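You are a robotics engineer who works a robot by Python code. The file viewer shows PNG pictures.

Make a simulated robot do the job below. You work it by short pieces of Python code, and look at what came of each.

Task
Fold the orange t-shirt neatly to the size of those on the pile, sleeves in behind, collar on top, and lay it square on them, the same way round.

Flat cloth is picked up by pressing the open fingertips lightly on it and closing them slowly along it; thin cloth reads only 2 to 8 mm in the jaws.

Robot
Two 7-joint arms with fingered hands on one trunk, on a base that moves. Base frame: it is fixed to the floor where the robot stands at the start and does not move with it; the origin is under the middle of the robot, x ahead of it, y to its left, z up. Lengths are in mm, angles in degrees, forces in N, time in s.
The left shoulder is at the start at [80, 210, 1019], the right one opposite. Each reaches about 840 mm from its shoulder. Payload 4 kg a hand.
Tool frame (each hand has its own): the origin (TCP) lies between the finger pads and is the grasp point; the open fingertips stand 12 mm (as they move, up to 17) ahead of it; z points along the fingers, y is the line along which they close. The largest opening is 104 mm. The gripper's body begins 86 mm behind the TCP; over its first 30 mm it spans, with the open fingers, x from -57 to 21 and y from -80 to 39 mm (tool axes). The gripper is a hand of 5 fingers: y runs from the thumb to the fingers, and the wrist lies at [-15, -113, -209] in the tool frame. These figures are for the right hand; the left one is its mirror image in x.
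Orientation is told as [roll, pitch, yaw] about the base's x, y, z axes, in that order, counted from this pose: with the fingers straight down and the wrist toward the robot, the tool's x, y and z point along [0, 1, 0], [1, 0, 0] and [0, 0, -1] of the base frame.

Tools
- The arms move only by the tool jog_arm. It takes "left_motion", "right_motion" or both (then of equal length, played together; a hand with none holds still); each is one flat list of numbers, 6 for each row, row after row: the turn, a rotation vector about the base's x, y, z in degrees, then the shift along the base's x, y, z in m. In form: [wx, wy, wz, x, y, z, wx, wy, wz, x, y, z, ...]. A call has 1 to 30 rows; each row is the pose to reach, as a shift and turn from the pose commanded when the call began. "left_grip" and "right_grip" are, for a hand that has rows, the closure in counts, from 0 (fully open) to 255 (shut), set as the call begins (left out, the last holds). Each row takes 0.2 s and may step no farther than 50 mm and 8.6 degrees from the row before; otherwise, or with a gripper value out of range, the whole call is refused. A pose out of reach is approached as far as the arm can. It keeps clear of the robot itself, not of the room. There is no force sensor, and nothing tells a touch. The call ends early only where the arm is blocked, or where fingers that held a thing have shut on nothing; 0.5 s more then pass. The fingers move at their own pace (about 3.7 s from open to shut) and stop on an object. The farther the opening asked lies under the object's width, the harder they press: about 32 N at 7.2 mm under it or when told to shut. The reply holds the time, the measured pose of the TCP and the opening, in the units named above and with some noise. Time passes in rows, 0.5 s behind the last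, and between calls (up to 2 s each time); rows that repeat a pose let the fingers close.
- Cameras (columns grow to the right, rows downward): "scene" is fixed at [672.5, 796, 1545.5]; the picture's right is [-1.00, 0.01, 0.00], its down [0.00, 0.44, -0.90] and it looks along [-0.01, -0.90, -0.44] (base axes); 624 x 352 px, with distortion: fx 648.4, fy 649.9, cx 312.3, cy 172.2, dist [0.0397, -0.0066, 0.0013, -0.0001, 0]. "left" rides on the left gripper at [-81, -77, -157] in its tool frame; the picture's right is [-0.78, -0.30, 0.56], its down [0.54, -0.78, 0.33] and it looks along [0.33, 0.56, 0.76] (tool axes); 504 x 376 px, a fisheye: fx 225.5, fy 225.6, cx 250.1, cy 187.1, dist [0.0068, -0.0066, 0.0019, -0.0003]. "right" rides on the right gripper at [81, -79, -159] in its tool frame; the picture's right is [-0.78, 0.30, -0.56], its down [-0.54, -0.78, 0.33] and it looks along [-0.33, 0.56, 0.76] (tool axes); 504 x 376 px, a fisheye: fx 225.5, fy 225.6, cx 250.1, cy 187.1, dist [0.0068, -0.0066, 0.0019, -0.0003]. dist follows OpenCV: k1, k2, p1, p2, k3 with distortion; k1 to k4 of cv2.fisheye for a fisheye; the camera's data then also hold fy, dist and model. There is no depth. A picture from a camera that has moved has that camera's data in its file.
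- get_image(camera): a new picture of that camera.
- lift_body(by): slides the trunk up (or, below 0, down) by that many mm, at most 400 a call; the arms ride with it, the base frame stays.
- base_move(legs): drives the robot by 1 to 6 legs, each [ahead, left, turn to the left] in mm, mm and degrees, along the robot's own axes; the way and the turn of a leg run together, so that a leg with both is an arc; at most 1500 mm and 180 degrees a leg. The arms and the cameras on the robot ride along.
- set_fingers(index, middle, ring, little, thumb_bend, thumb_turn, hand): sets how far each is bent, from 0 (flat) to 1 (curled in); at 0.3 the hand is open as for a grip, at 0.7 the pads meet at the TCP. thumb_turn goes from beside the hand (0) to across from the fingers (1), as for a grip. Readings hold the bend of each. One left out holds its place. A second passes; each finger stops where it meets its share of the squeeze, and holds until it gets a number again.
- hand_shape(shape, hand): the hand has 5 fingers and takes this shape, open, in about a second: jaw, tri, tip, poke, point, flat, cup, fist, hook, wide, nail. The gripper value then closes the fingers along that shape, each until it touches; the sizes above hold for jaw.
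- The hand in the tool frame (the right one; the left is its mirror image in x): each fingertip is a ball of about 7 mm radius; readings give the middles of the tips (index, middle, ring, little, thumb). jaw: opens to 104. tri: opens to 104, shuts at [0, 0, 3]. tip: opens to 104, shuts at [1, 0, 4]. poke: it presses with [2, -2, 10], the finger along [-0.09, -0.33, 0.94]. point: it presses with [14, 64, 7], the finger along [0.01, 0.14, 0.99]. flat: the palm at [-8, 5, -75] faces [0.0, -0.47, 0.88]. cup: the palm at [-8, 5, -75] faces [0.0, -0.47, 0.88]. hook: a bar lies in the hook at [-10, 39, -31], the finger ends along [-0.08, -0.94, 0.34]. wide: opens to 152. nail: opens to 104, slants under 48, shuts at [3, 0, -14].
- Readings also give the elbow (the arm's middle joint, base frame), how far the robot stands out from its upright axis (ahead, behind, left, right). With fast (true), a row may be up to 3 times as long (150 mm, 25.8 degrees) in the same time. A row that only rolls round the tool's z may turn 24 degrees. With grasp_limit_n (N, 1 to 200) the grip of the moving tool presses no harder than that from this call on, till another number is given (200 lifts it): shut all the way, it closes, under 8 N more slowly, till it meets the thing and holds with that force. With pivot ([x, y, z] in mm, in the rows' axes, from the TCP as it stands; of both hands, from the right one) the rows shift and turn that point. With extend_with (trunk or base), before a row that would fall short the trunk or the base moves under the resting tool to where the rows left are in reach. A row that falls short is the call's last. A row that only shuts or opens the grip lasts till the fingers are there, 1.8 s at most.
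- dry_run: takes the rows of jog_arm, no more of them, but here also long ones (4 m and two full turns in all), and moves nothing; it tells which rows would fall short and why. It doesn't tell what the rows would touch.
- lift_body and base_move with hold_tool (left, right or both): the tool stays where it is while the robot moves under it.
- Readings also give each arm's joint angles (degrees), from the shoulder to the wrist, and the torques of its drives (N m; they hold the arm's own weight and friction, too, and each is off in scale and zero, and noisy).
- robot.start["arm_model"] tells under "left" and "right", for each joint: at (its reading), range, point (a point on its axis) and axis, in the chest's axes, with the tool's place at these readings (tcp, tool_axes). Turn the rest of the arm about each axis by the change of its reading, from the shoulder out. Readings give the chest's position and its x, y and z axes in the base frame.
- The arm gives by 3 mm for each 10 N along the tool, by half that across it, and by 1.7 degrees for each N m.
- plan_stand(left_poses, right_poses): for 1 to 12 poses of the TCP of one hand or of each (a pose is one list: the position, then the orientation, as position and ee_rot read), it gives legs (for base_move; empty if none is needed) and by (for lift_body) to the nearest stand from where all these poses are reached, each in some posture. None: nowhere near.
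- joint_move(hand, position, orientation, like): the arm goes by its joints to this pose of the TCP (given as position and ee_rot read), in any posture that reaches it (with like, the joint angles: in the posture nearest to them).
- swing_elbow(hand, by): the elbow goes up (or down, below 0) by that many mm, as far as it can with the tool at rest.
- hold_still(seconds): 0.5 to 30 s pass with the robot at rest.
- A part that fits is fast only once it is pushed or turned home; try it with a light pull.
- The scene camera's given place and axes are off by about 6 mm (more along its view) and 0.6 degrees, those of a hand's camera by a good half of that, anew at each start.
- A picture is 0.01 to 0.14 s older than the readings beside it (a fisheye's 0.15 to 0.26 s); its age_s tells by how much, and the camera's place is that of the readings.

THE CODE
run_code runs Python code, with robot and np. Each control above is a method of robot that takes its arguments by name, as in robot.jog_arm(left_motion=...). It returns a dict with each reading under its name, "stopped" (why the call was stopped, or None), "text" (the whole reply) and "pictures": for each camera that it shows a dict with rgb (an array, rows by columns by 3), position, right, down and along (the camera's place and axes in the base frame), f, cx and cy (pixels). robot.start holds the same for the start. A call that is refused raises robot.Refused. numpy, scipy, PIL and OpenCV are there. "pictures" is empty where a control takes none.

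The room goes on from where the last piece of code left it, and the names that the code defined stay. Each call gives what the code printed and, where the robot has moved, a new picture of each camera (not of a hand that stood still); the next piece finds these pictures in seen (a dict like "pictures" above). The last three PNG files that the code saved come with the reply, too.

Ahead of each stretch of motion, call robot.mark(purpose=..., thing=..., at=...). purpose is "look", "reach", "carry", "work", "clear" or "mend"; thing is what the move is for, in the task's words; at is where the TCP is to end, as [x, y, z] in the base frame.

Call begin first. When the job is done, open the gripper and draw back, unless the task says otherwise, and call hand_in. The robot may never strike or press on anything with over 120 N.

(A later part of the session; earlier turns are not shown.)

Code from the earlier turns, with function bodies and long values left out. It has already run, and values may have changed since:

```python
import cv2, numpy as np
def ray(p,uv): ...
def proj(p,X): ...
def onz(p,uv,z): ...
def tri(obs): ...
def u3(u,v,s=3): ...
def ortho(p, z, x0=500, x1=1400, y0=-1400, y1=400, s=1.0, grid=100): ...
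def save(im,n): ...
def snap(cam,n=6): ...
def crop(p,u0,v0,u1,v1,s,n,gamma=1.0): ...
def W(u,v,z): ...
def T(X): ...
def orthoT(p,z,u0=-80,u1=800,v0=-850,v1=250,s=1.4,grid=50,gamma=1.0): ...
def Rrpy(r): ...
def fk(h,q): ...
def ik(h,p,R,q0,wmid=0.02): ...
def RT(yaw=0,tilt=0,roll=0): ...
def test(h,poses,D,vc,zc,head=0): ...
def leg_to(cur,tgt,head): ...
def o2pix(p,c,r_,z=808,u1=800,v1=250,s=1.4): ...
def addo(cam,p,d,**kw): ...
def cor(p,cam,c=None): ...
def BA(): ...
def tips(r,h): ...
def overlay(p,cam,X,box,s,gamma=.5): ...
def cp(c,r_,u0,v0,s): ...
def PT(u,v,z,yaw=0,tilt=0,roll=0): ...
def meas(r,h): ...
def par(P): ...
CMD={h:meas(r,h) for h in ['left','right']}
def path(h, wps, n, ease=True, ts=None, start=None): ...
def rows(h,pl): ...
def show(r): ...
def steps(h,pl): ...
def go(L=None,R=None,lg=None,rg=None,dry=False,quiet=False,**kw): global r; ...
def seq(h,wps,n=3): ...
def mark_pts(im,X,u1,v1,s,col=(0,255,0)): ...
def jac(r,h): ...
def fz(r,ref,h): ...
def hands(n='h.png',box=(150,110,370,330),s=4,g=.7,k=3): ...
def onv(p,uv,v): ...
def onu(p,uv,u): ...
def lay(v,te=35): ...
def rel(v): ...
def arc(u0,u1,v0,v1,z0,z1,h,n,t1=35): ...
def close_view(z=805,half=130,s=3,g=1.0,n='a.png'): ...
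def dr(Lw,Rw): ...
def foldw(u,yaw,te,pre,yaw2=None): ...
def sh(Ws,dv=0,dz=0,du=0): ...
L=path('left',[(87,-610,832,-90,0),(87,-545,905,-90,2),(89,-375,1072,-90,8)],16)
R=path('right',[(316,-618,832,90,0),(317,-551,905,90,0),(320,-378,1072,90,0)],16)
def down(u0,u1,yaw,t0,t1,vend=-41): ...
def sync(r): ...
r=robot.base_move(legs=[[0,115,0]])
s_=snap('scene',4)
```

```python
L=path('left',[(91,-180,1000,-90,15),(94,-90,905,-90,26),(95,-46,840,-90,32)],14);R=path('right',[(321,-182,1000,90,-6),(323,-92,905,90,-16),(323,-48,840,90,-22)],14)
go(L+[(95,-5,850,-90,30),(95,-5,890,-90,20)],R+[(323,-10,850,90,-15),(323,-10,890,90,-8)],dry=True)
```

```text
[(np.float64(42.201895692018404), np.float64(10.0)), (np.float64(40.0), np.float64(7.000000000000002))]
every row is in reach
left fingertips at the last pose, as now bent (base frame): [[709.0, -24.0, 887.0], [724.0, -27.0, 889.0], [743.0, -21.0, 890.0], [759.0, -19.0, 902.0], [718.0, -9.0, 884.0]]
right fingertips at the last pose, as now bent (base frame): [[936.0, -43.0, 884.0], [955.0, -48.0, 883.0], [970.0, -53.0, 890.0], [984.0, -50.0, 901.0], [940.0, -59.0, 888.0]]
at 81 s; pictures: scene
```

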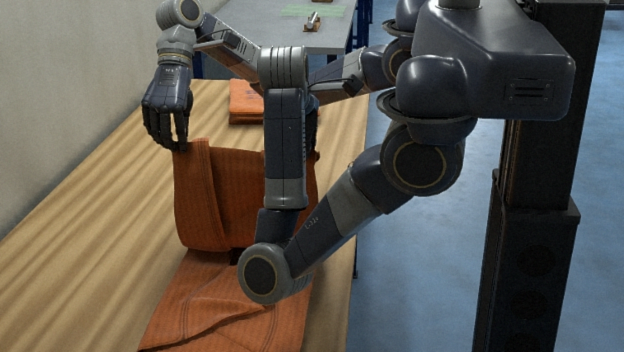

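```python
go(L,R)
sc7=snap('scene',5);le7=snap('left',5);ri7=snap('right',5)
kw=dict(u0=20,u1=400,v0=-420,v1=80,s=1.8)
a=[orthoT(cor(p,c),818,**kw) for p,c in ((sc7,'scene'),(le7,'left'),(ri7,'right'))]
save(np.vstack([np.hstack(a[1:]),np.hstack([a[0],a[0]*0])]),'a.png')
```

```text
t 85.5 stopped None
left at [ 94.6 -46.8 840.1 -89.8  31.8   0. ] cmd [ 95. -46. 840. -90.  32.   0.] gap 0.0 elbow [-180.  227. 1018.]
   q [104.8, 51.1, -117.1, 99.9, 116.8, -75.0, -99.6] tq [0.02, 5.53, 4.36, 5.62, 1.45, -0.17, -0.02]
   tips [[-7.1, 7.5, 5.8], [9.5, 8.9, 4.7], [27.0, 0.4, 0.1], [42.2, 1.0, -12.3], [1.2, -8.8, 3.1]] bend [0.66, 0.68, 0.71, 0.72, 0.69, 1.0]
right at [323.4 -49.5 840.   90.  -21.9   0.1] cmd [323. -48. 840.  90. -22.  -0.] gap 0.0 elbow [ 156. -318. 1083.]
   q [-25.0, 69.2, -57.7, 30.1, 62.3, -75.2, -41.6] tq [-0.18, 18.15, 2.81, 3.48, 0.36, 0.17, -0.03]
   tips [[7.3, 5.5, 4.9], [-12.1, 3.5, 6.0], [-28.0, -1.2, -0.2], [-41.7, 1.8, -11.9], [1.1, -9.8, 3.5]] bend [0.67, 0.7, 0.72, 0.72, 0.69, 1.0]
chest [-179.5 -207.7 1199.5]
at 86 s; pictures: scene, right, left, a.png
```

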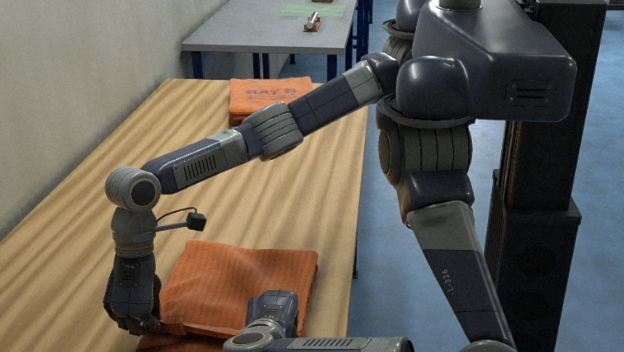

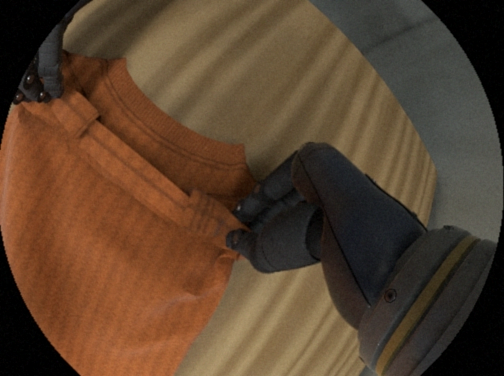

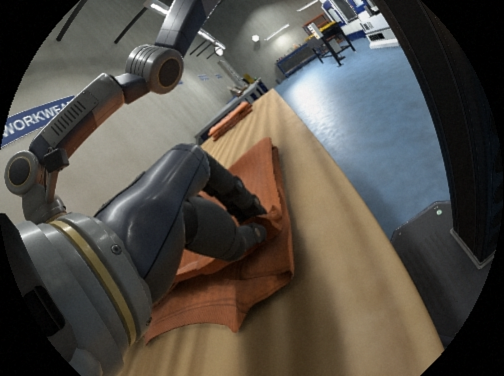

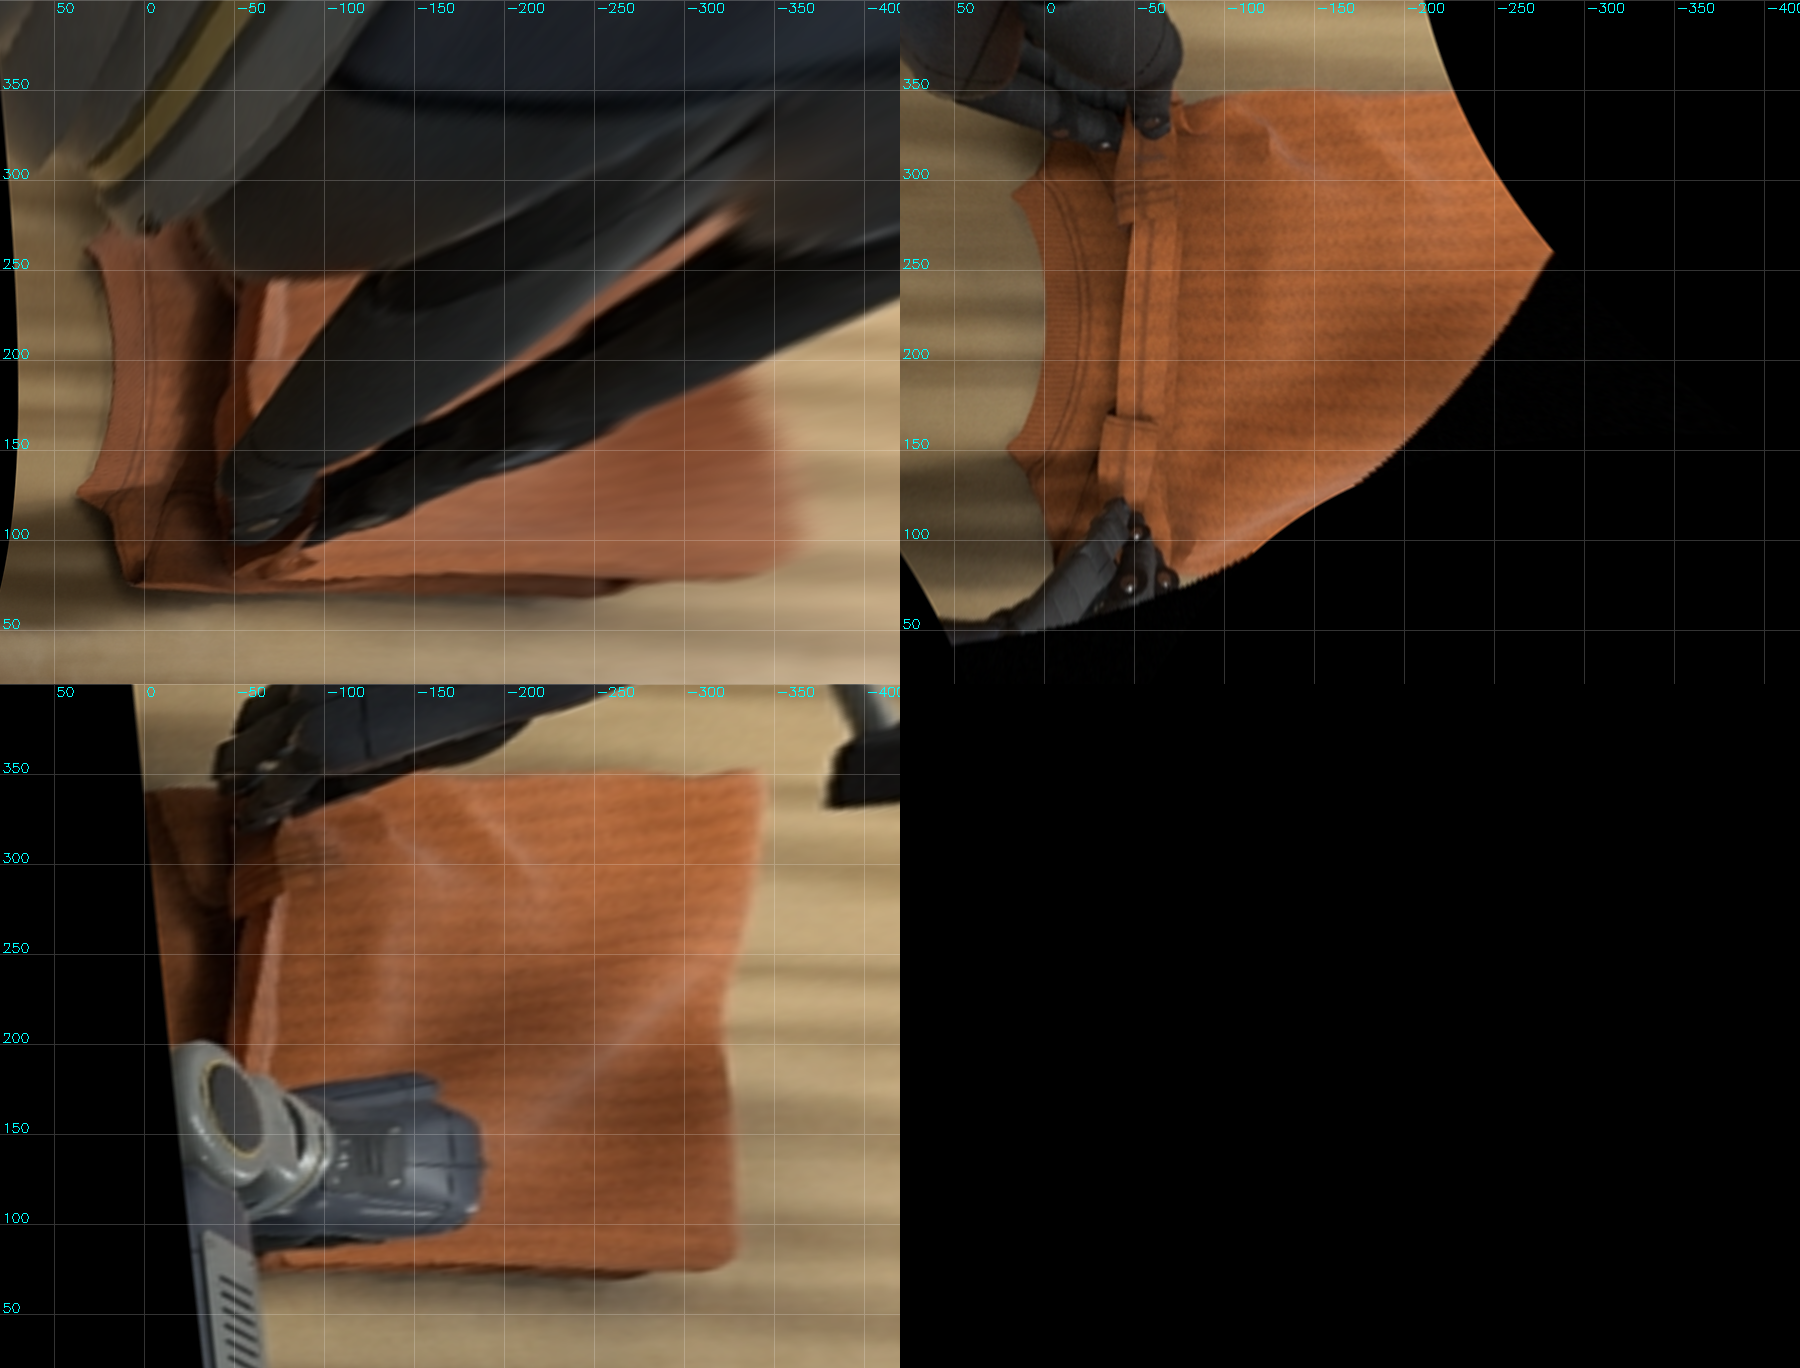

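```python
robot.mark(purpose='clear',thing='orange t-shirt hem',at=W(95,10,885).tolist())
vz=[(0,839,.95),(0,838,.85),(0,837,.7),(1,836,.55),(4,835,.4),(11,834,.3),(22,834,.2),(35,835,.15),(48,838,.1),(57,848,.05),(60,866,0),(55,890,0)]
L=[(95,-46+a,z,-90,32*t) for a,z,t in vz];R=[(323,-48+a,z,90,-22*t) for a,z,t in vz]
go(L,R,dry=True)
```

```text
[(np.float64(24.515301344262525), np.float64(4.800000000000002)), (np.float64(24.515301344262525), np.float64(3.3000000000000056))]
every row is in reach
left fingertips at the last pose, as now bent (base frame): [[710.0, -9.0, 885.0], [726.0, -13.0, 885.0], [745.0, -7.0, 890.0], [760.0, -9.0, 902.0], [720.0, 5.0, 887.0]]
right fingertips at the last pose, as now bent (base frame): [[938.0, -25.0, 885.0], [957.0, -30.0, 884.0], [972.0, -36.0, 890.0], [986.0, -35.0, 902.0], [942.0, -42.0, 887.0]]
at 86 s; pictures: scene
```

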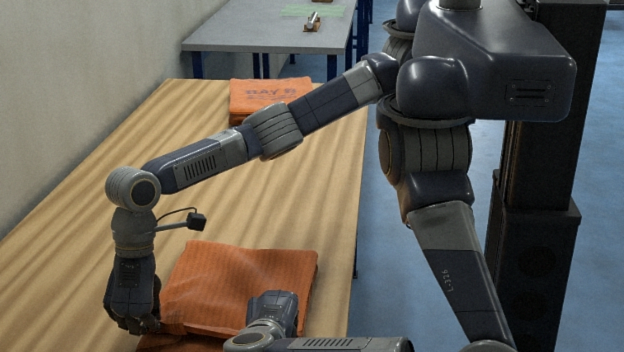

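```python
go(L,R,lg=185,rg=185)
sc7=snap('scene',5);le7=snap('left',5);ri7=snap('right',5)
a=[orthoT(cor(p,c),818,**kw) for p,c in ((sc7,'scene'),(le7,'left'),(ri7,'right'))]
save(np.vstack([np.hstack(a[1:]),np.hstack([a[0],a[0]*0])]),'a.png')
```

```text
t 88.5 stopped None
left at [ 94.6   8.1 890.  -90.1  -0.2   0. ] cmd [ 95.   9. 890. -90.  -0.   0.] gap 29.0 elbow [-136.  292. 1135.]
   q [93.1, 76.4, -108.3, 121.1, 102.9, -64.9, -68.5] tq [0.51, 7.44, 4.81, 3.28, 1.06, 0.19, -0.12]
   tips [[-5.8, 21.0, 3.8], [10.8, 21.2, 3.4], [27.8, 22.2, -0.2], [43.2, 24.3, -12.4], [0.4, -23.3, 2.4]] bend [0.59, 0.59, 0.59, 0.59, 0.58, 1.0]
right at [322.7   5.2 890.1  90.   -0.    0.1] cmd [323.   7. 890.  90.  -0.   0.] gap 27.8 elbow [ 154. -346. 1061.]
   q [-19.4, 64.9, -48.8, 42.1, 68.2, -67.0, -44.4] tq [-0.13, 17.12, 3.77, 3.47, 0.86, 0.44, -0.08]
   tips [[6.5, 22.9, 3.8], [-11.0, 21.5, 3.6], [-26.9, 22.0, 0.1], [-43.9, 23.9, -12.4], [-0.3, -21.7, 2.4]] bend [0.58, 0.59, 0.59, 0.59, 0.59, 1.0]
chest [-179.5 -207.8 1199.7]
at 89 s; pictures: scene, right, left, a.png
```

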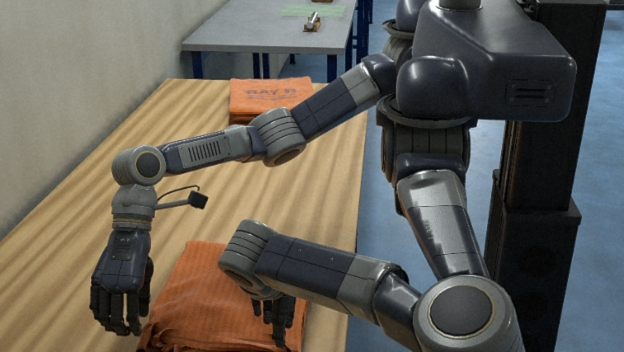

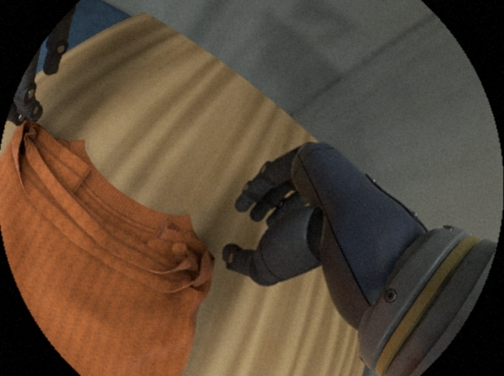

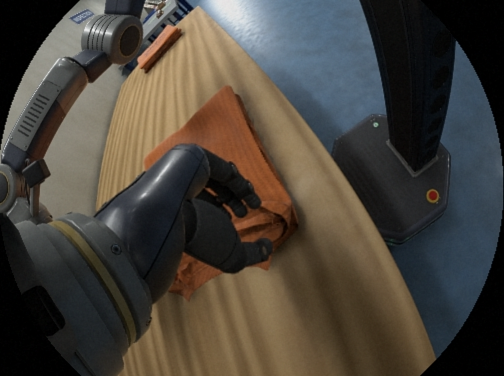

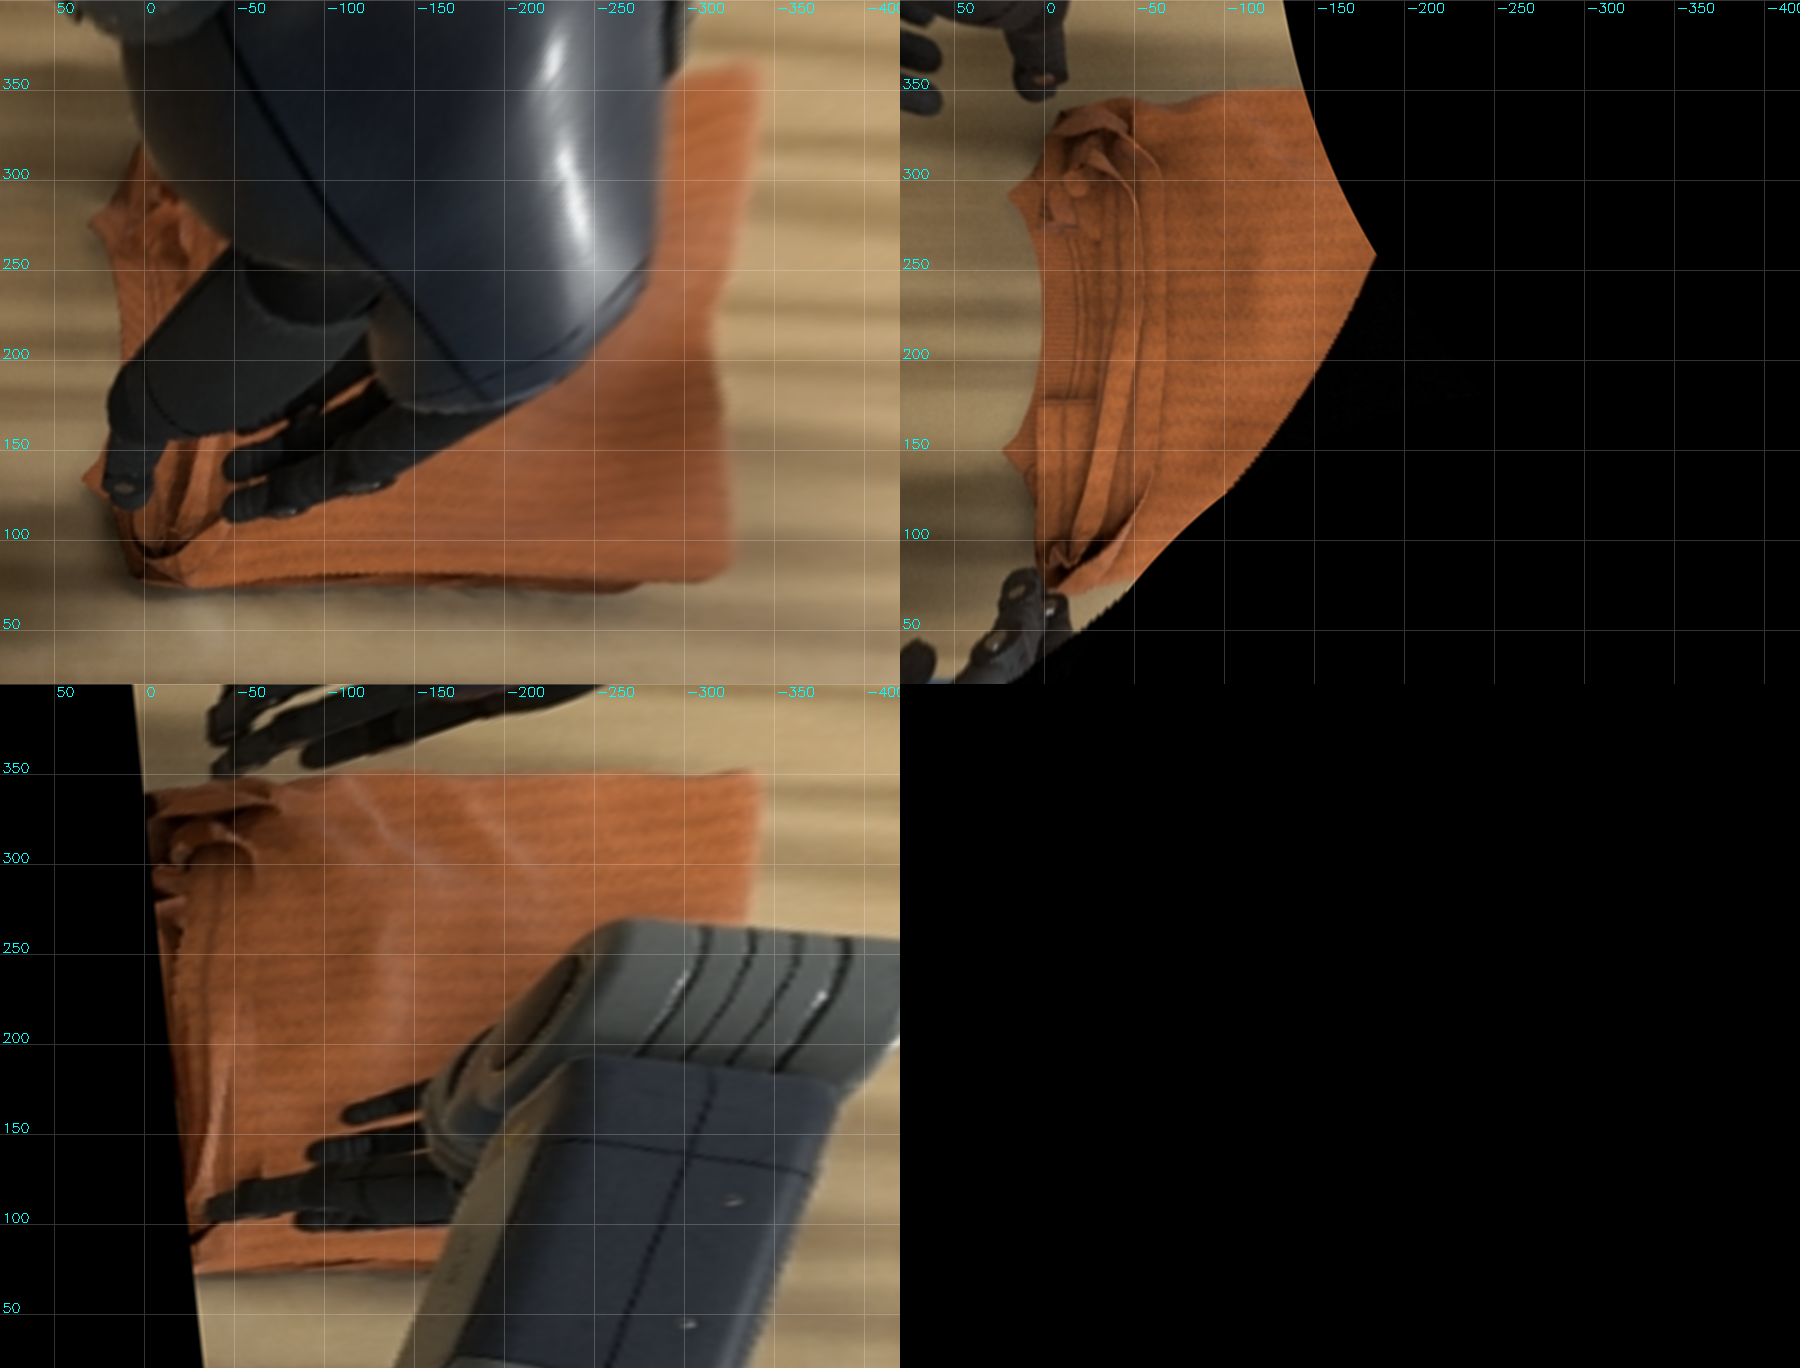

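```python
ri7=snap('right',10);le7=snap('left',10);sc7=snap('scene',10)
crop(ri7,0,105,240,320,7,'a.png',.7);crop(le7,160,180,320,310,8,'b.png',.7);crop(sc7,130,290,320,352,9,'c.png',.7)
```

```text
at 89 s; pictures: a.png, b.png, c.png
```

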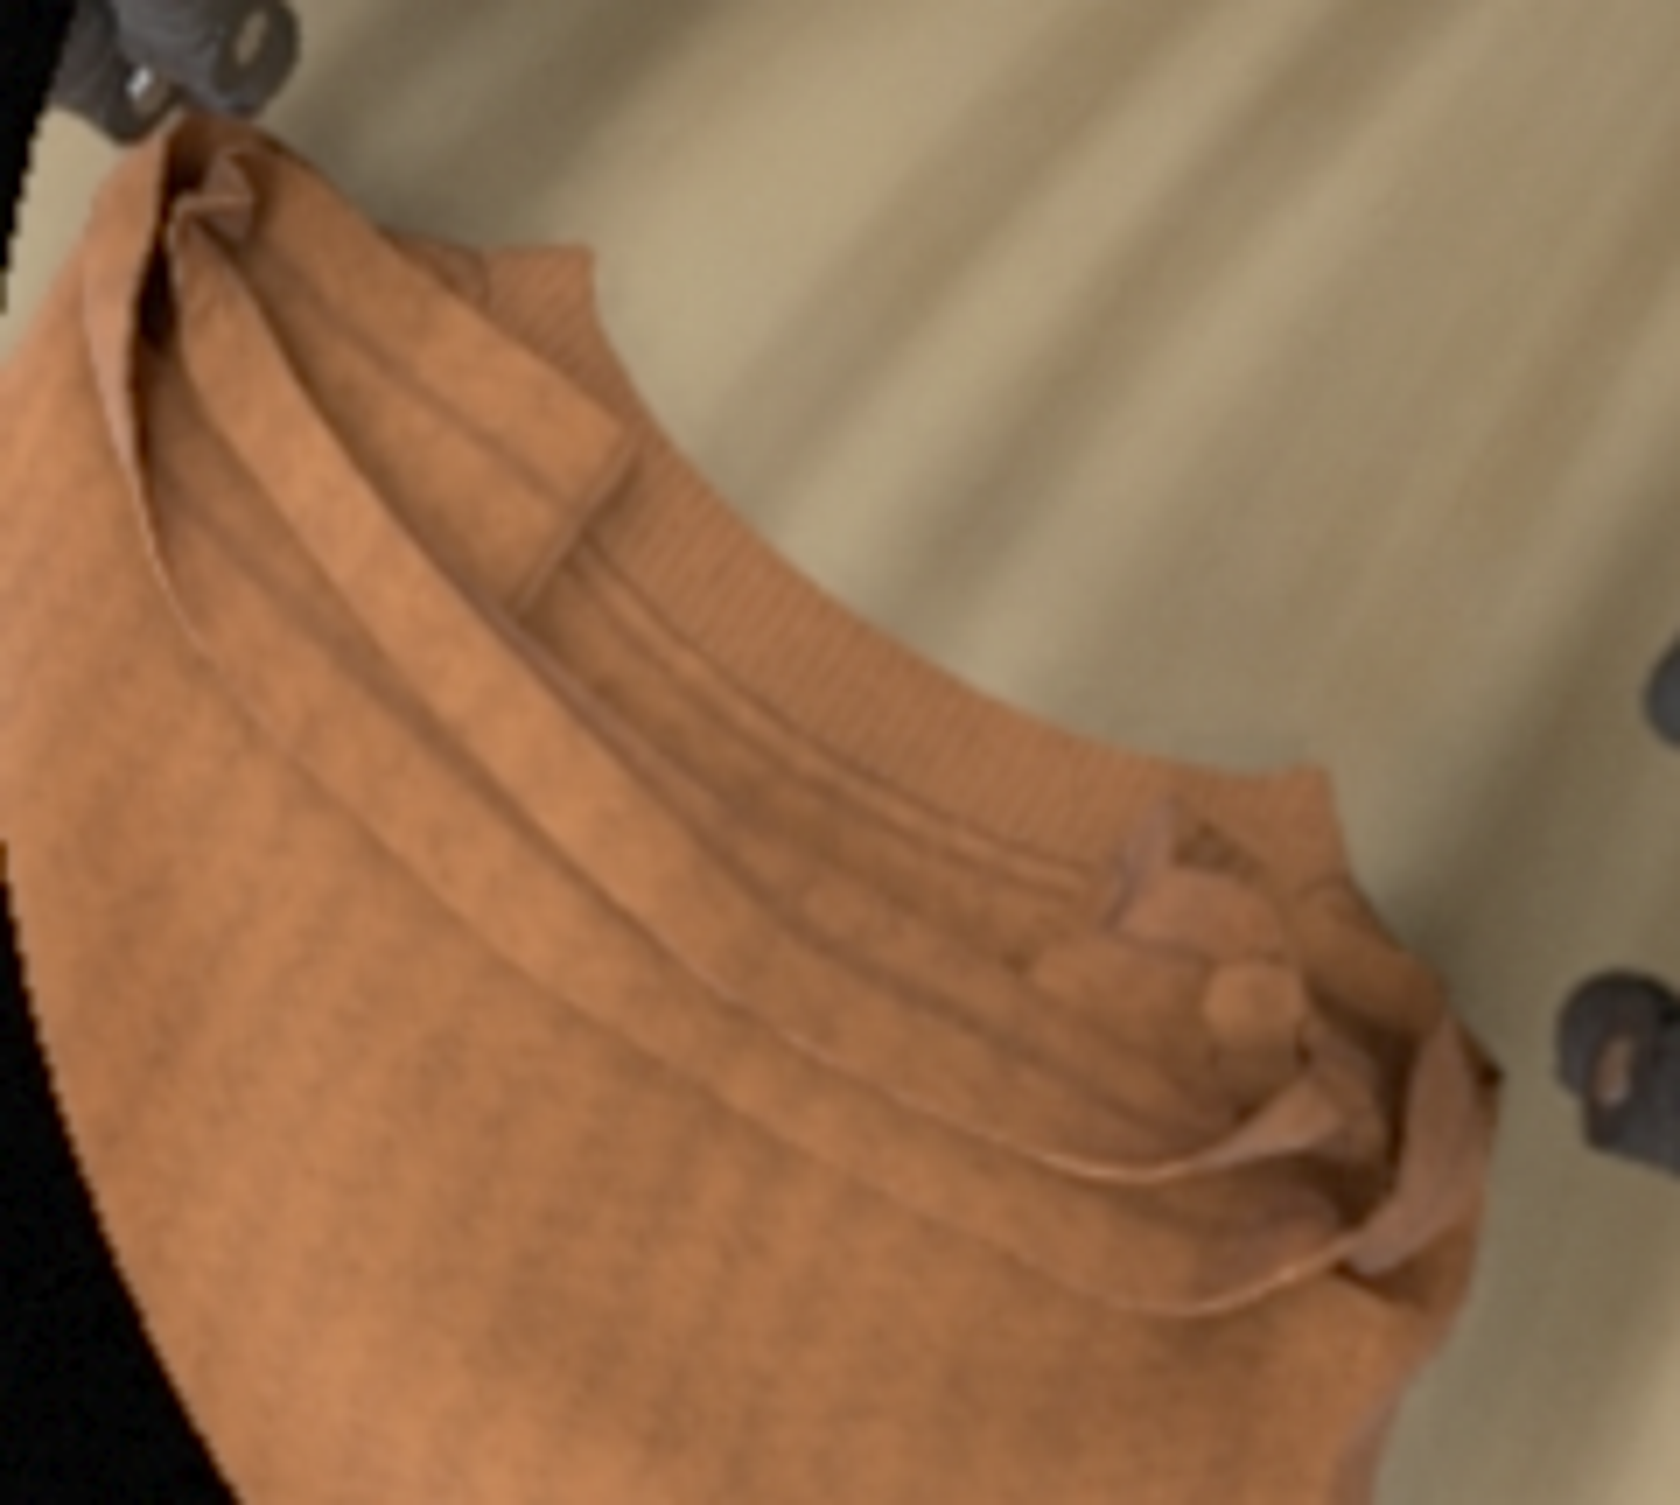

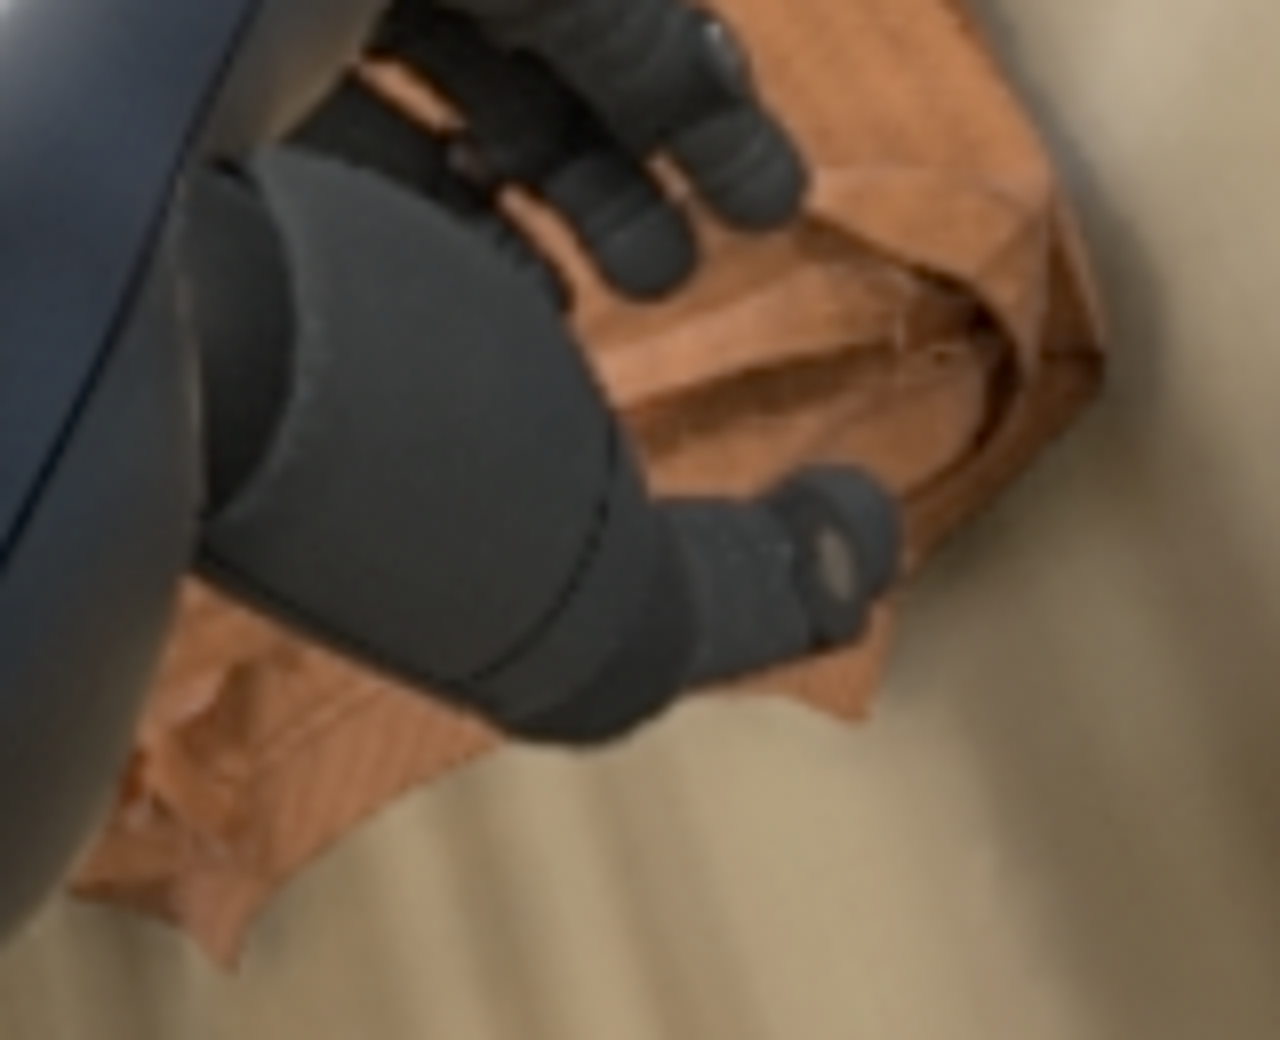

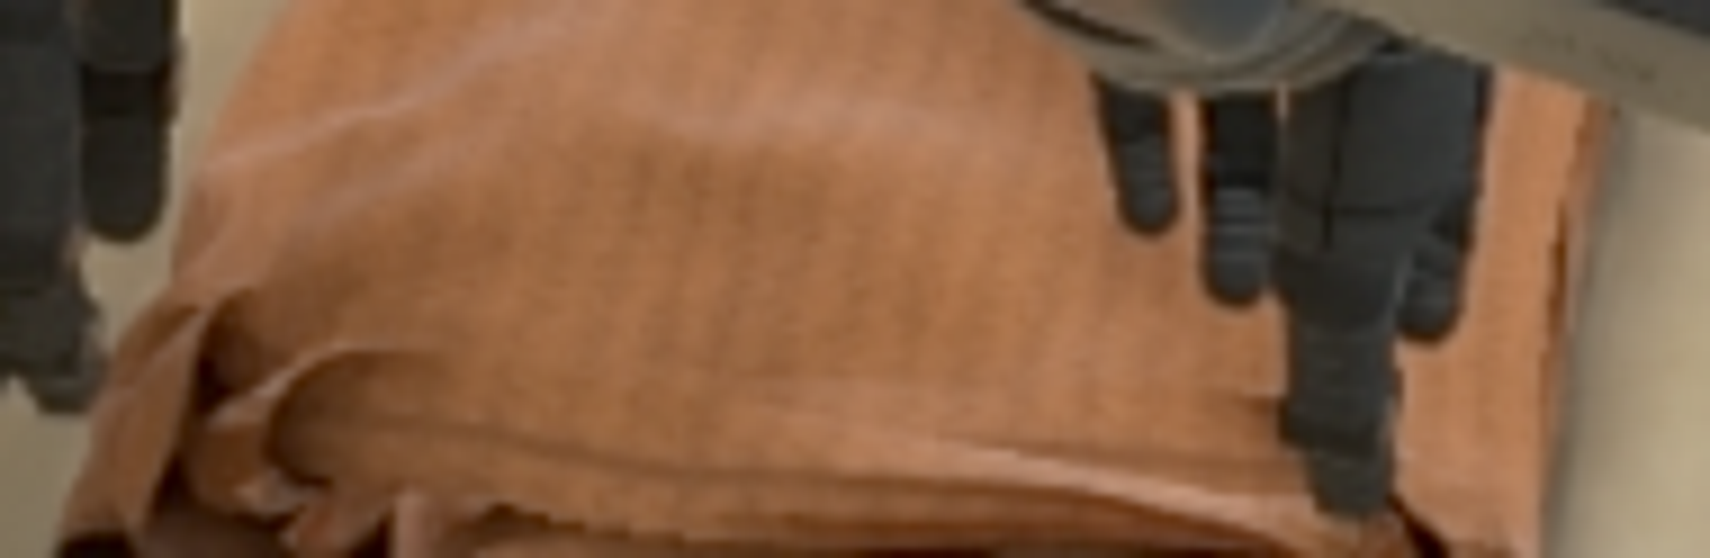

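```python
La=path('left',[(150,-28,880,-90,0),(198,-50,848,-90,0),(200,-50,825,-90,0)],10);Ra=path('right',[(325,-150,915,90,0),(325,-285,900,90,0)],10)
Lb=path('left',[(200,20,823,-90,0),(200,32,835,-90,0),(190,28,880,-90,0)],14,start=La[-1])
go(La+Lb,Ra+[Ra[-1]]*14,dry=True)
```

```text
[(np.float64(22.060429777190745), np.float64(1.2680062163064438e-14)), (np.float64(36.99630840141264), np.float64(1.2680062163064437e-14))]
every row is in reach
left fingertips at the last pose, as now bent (base frame): [[806.0, -16.0, 876.0], [823.0, -17.0, 876.0], [840.0, -20.0, 880.0], [855.0, -24.0, 892.0], [817.0, 28.0, 877.0]]
right fingertips at the last pose, as now bent (base frame): [[909.0, -300.0, 896.0], [926.0, -302.0, 896.0], [942.0, -303.0, 900.0], [958.0, -303.0, 912.0], [910.0, -344.0, 897.0]]
at 89 s; pictures: scene
```

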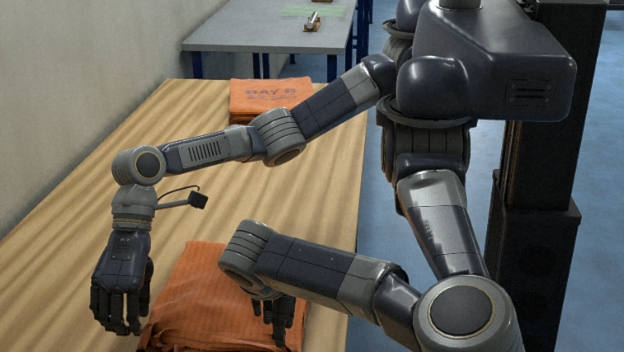

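```python
robot.mark(purpose='mend',thing='orange t-shirt hem',at=W(200,25,824).tolist())
ref=r
La=path('left',[(150,-22,880,-90,0),(198,-39,848,-90,0),(200,-39,824,-90,0)],10)
go(La,Ra)
hands(box=(170,120,390,340))
crop(snap('scene',4),130,220,330,352,6,'c.png',.7)
```

```text
t 91.1 stopped None
left at [199.6 -40.8 823.7 -90.1  -0.1   0. ] cmd [200. -39. 824. -90.  -0.   0.] gap 29.0 elbow [ -13.  264. 1086.]
   q [67.5, 66.6, -106.5, 98.4, 97.8, -59.0, -65.8] tq [0.7, 8.49, 5.97, 4.09, 0.76, 0.34, -0.09]
   tips [[-5.8, 21.0, 3.8], [10.8, 21.2, 3.4], [27.8, 22.2, -0.2], [43.2, 24.3, -12.4], [0.4, -23.3, 2.4]] bend [0.59, 0.59, 0.59, 0.59, 0.58, 1.0]
right at [ 324.1 -287.3  899.6   90.1    0.1    0.1] cmd [ 325. -285.  900.   90.   -0.    0.] gap 27.8 elbow [  90. -532.  998.]
   q [26.3, 50.2, -49.9, 75.9, 71.4, -90.9, -58.9] tq [-0.78, 13.83, 3.92, 3.41, 1.05, 0.27, 0.08]
   tips [[6.5, 22.9, 3.8], [-11.0, 21.5, 3.6], [-26.9, 22.0, 0.1], [-43.9, 23.9, -12.4], [-0.3, -21.7, 2.4]] bend [0.58, 0.59, 0.59, 0.59, 0.59, 1.0]
chest [-179.  -208.9 1199.8]
at 91 s; pictures: scene, right, left, h.png, c.png
```

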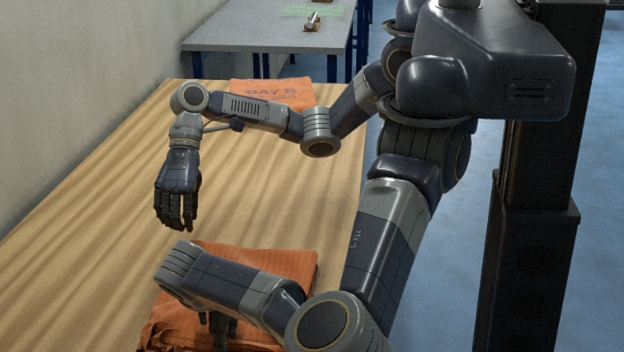

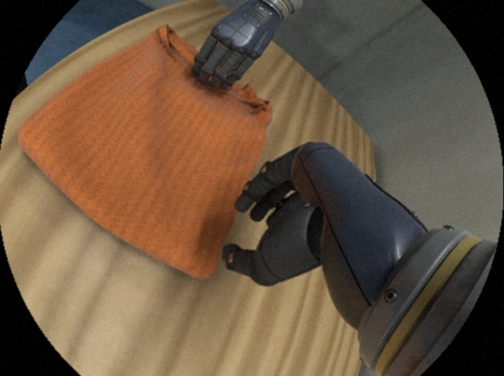

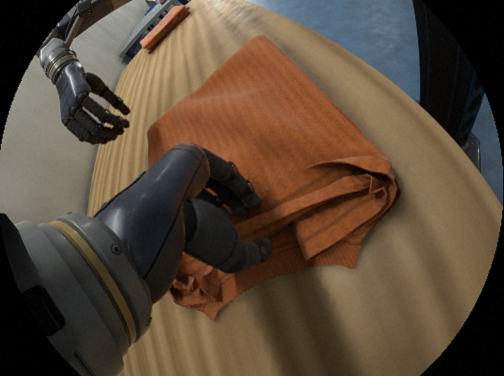

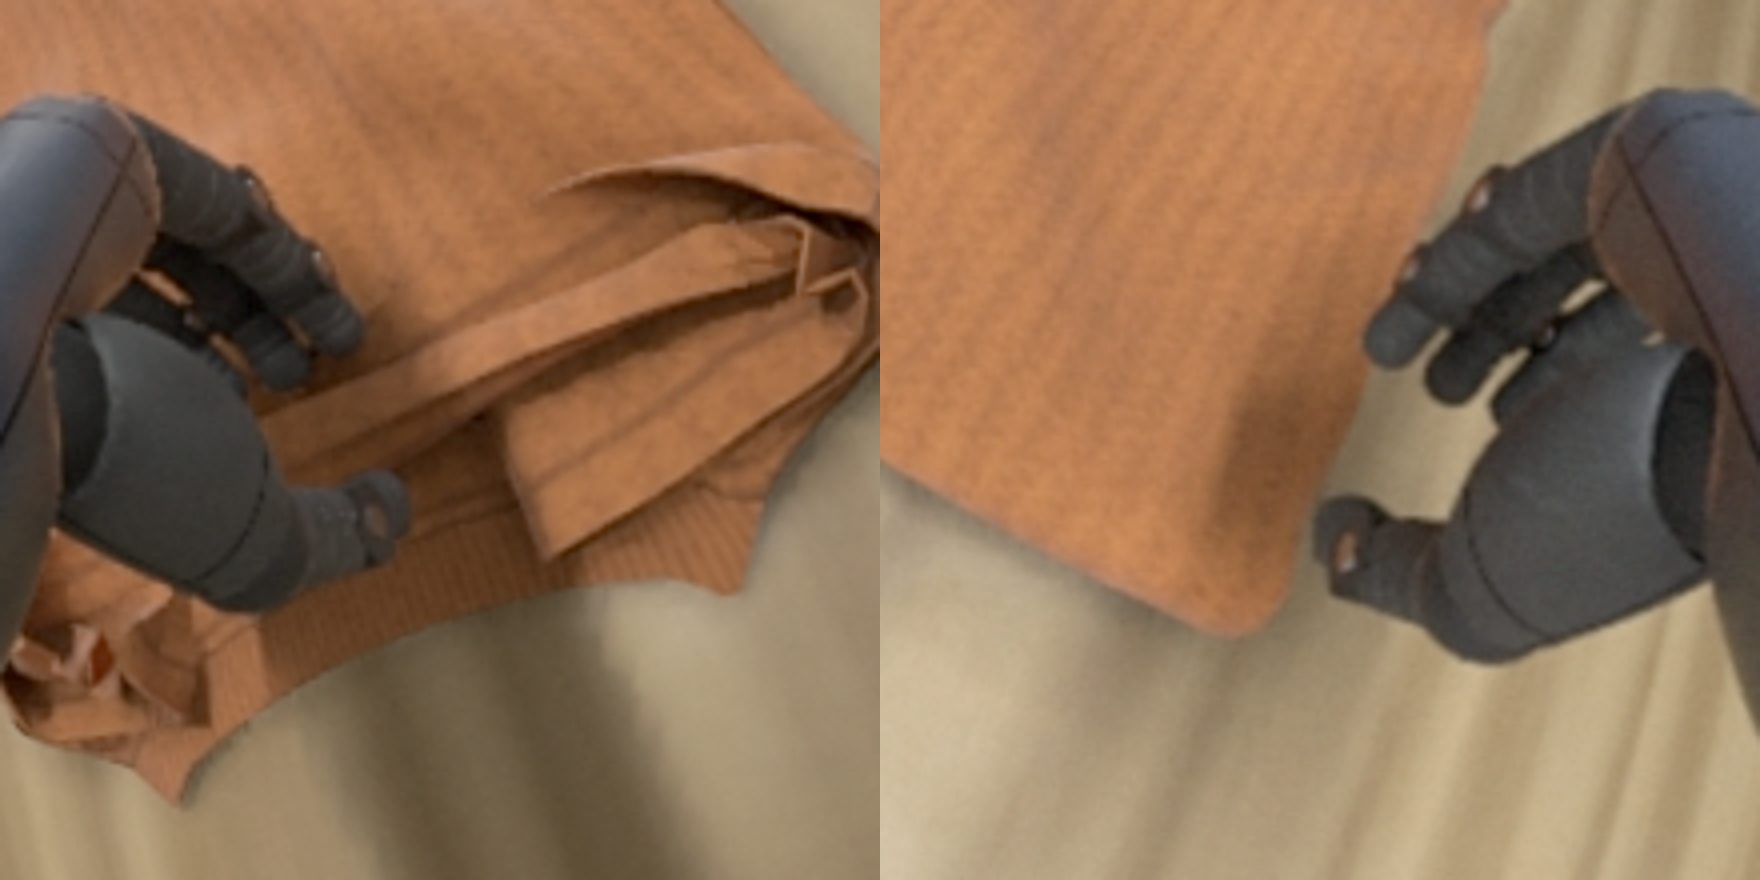

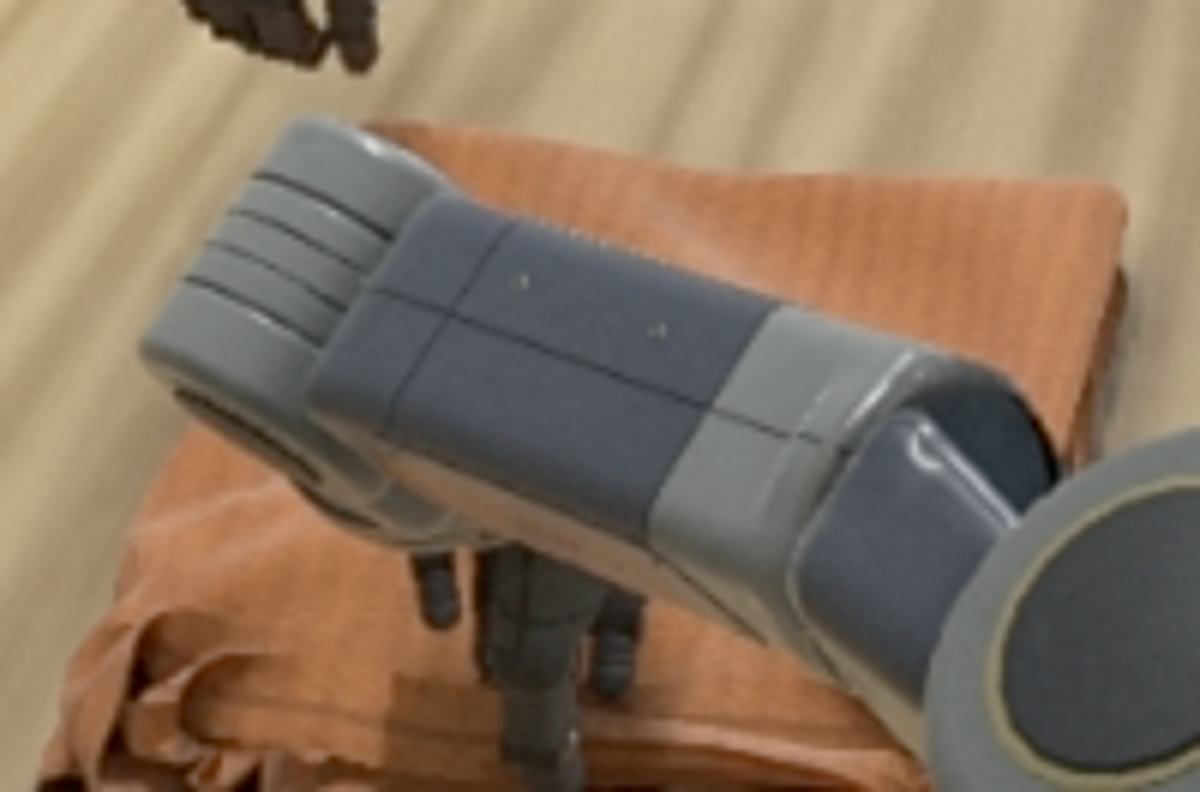

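```python
ref=r
go([(200,-39,821,-90,0),(200,-39,818.5,-90,0)],quiet=True);print(par(meas(r,'left')),fz(r,ref,'left'),r['left_fingertips'],r['left_joint torques'])
crop(snap('left',4),170,120,420,340,6,'a.png',.7)
```

```text
[199.4 -40.8 819.1 -90.1  -0.1   0. ] 1.8535166532579963 [[-5.8, 21.0, 3.8], [10.8, 21.2, 3.4], [27.8, 22.2, -0.2], [43.2, 24.3, -12.4], [0.4, -23.3, 2.4]] [0.58, 8.83, 5.6, 3.36, 0.61, 0.22, -0.13]
at 92 s; pictures: scene, left, a.png
```

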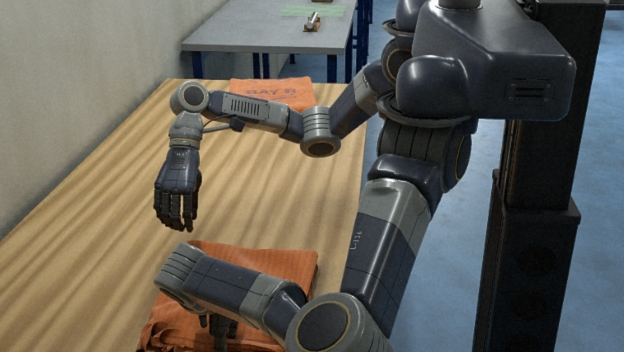

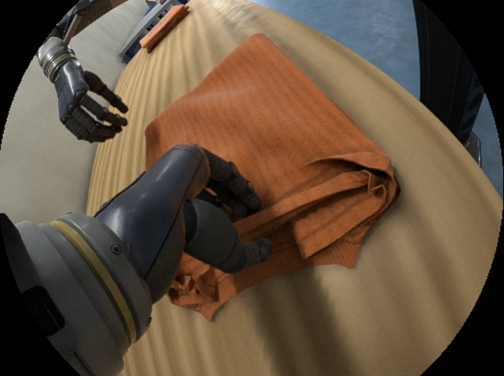

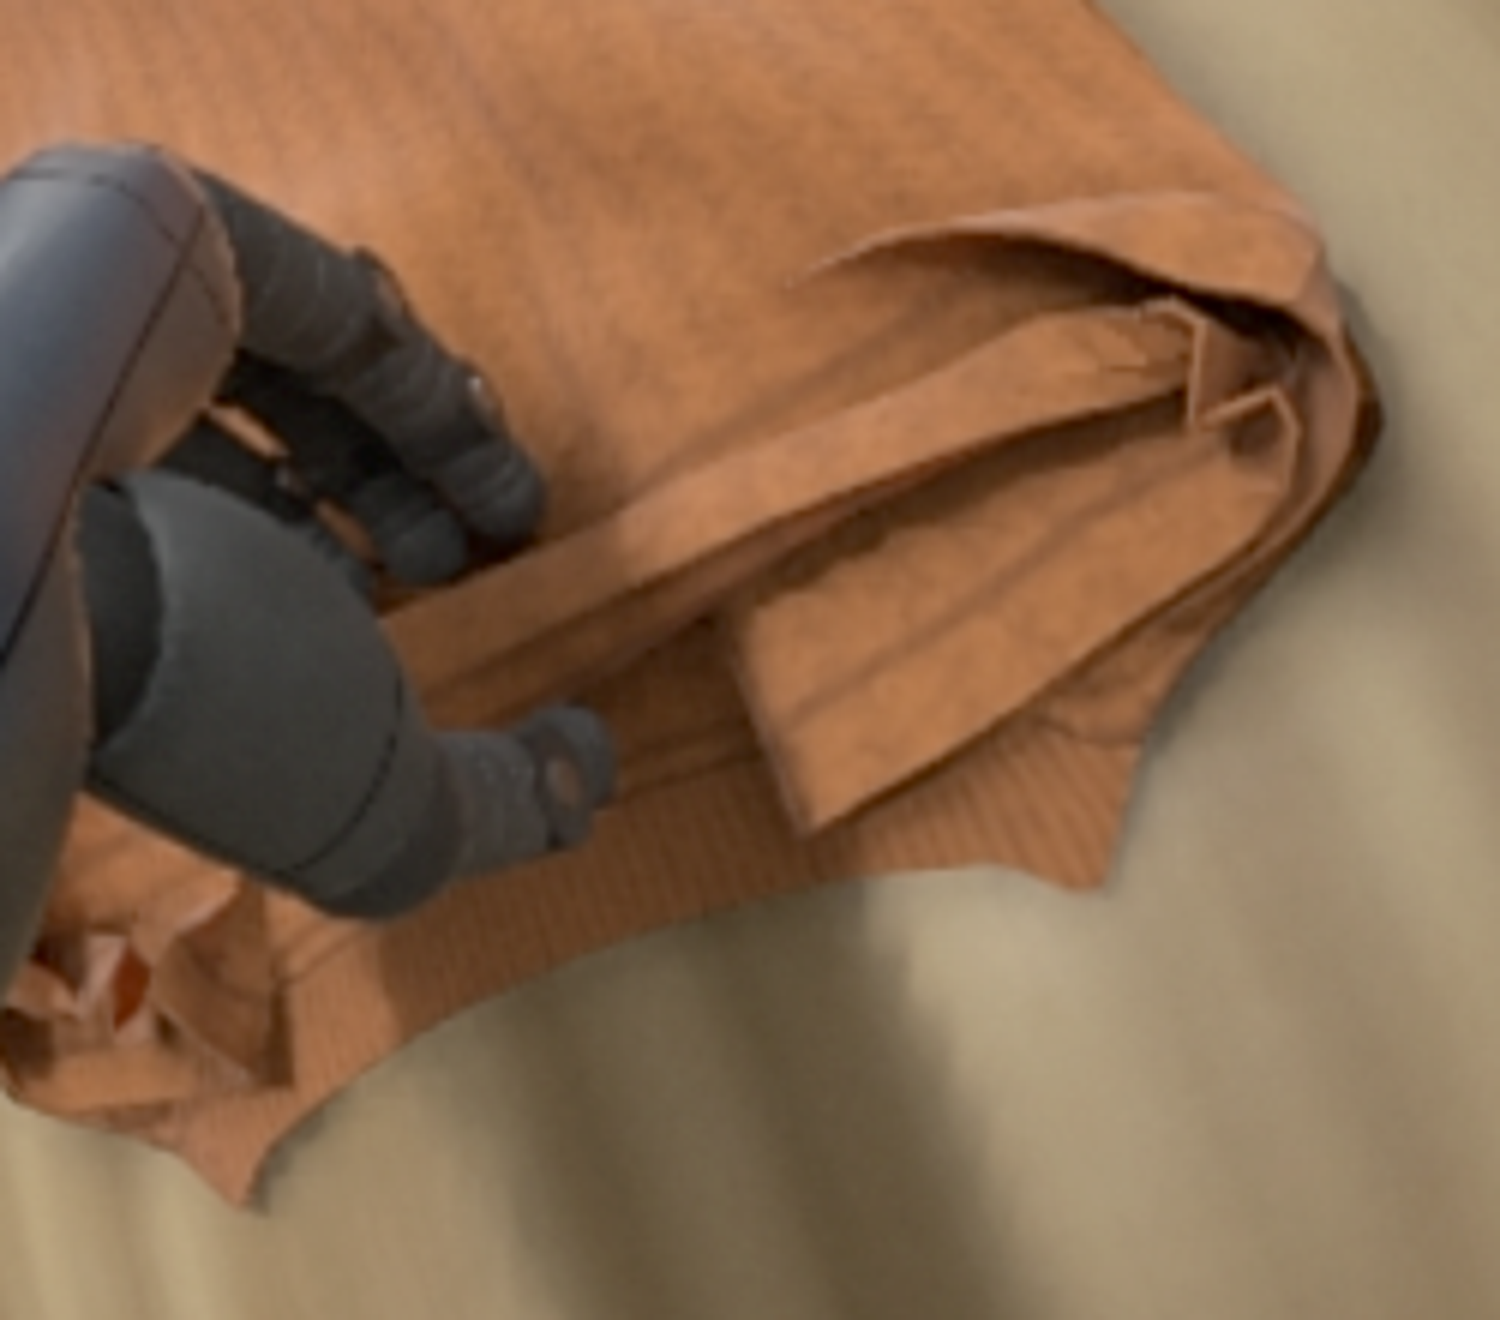

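```python
go(path('left',[(200,-4,818.5,-90,0)],7),quiet=True);print(par(meas(r,'left')),fz(r,ref,'left'))
crop(snap('left',4),170,100,420,320,6,'a.png',.7)
```

```text
[199.9  -5.5 818.1 -90.   -0.1   0. ] 0.8106441500754699
at 94 s; pictures: scene, left, a.png
```

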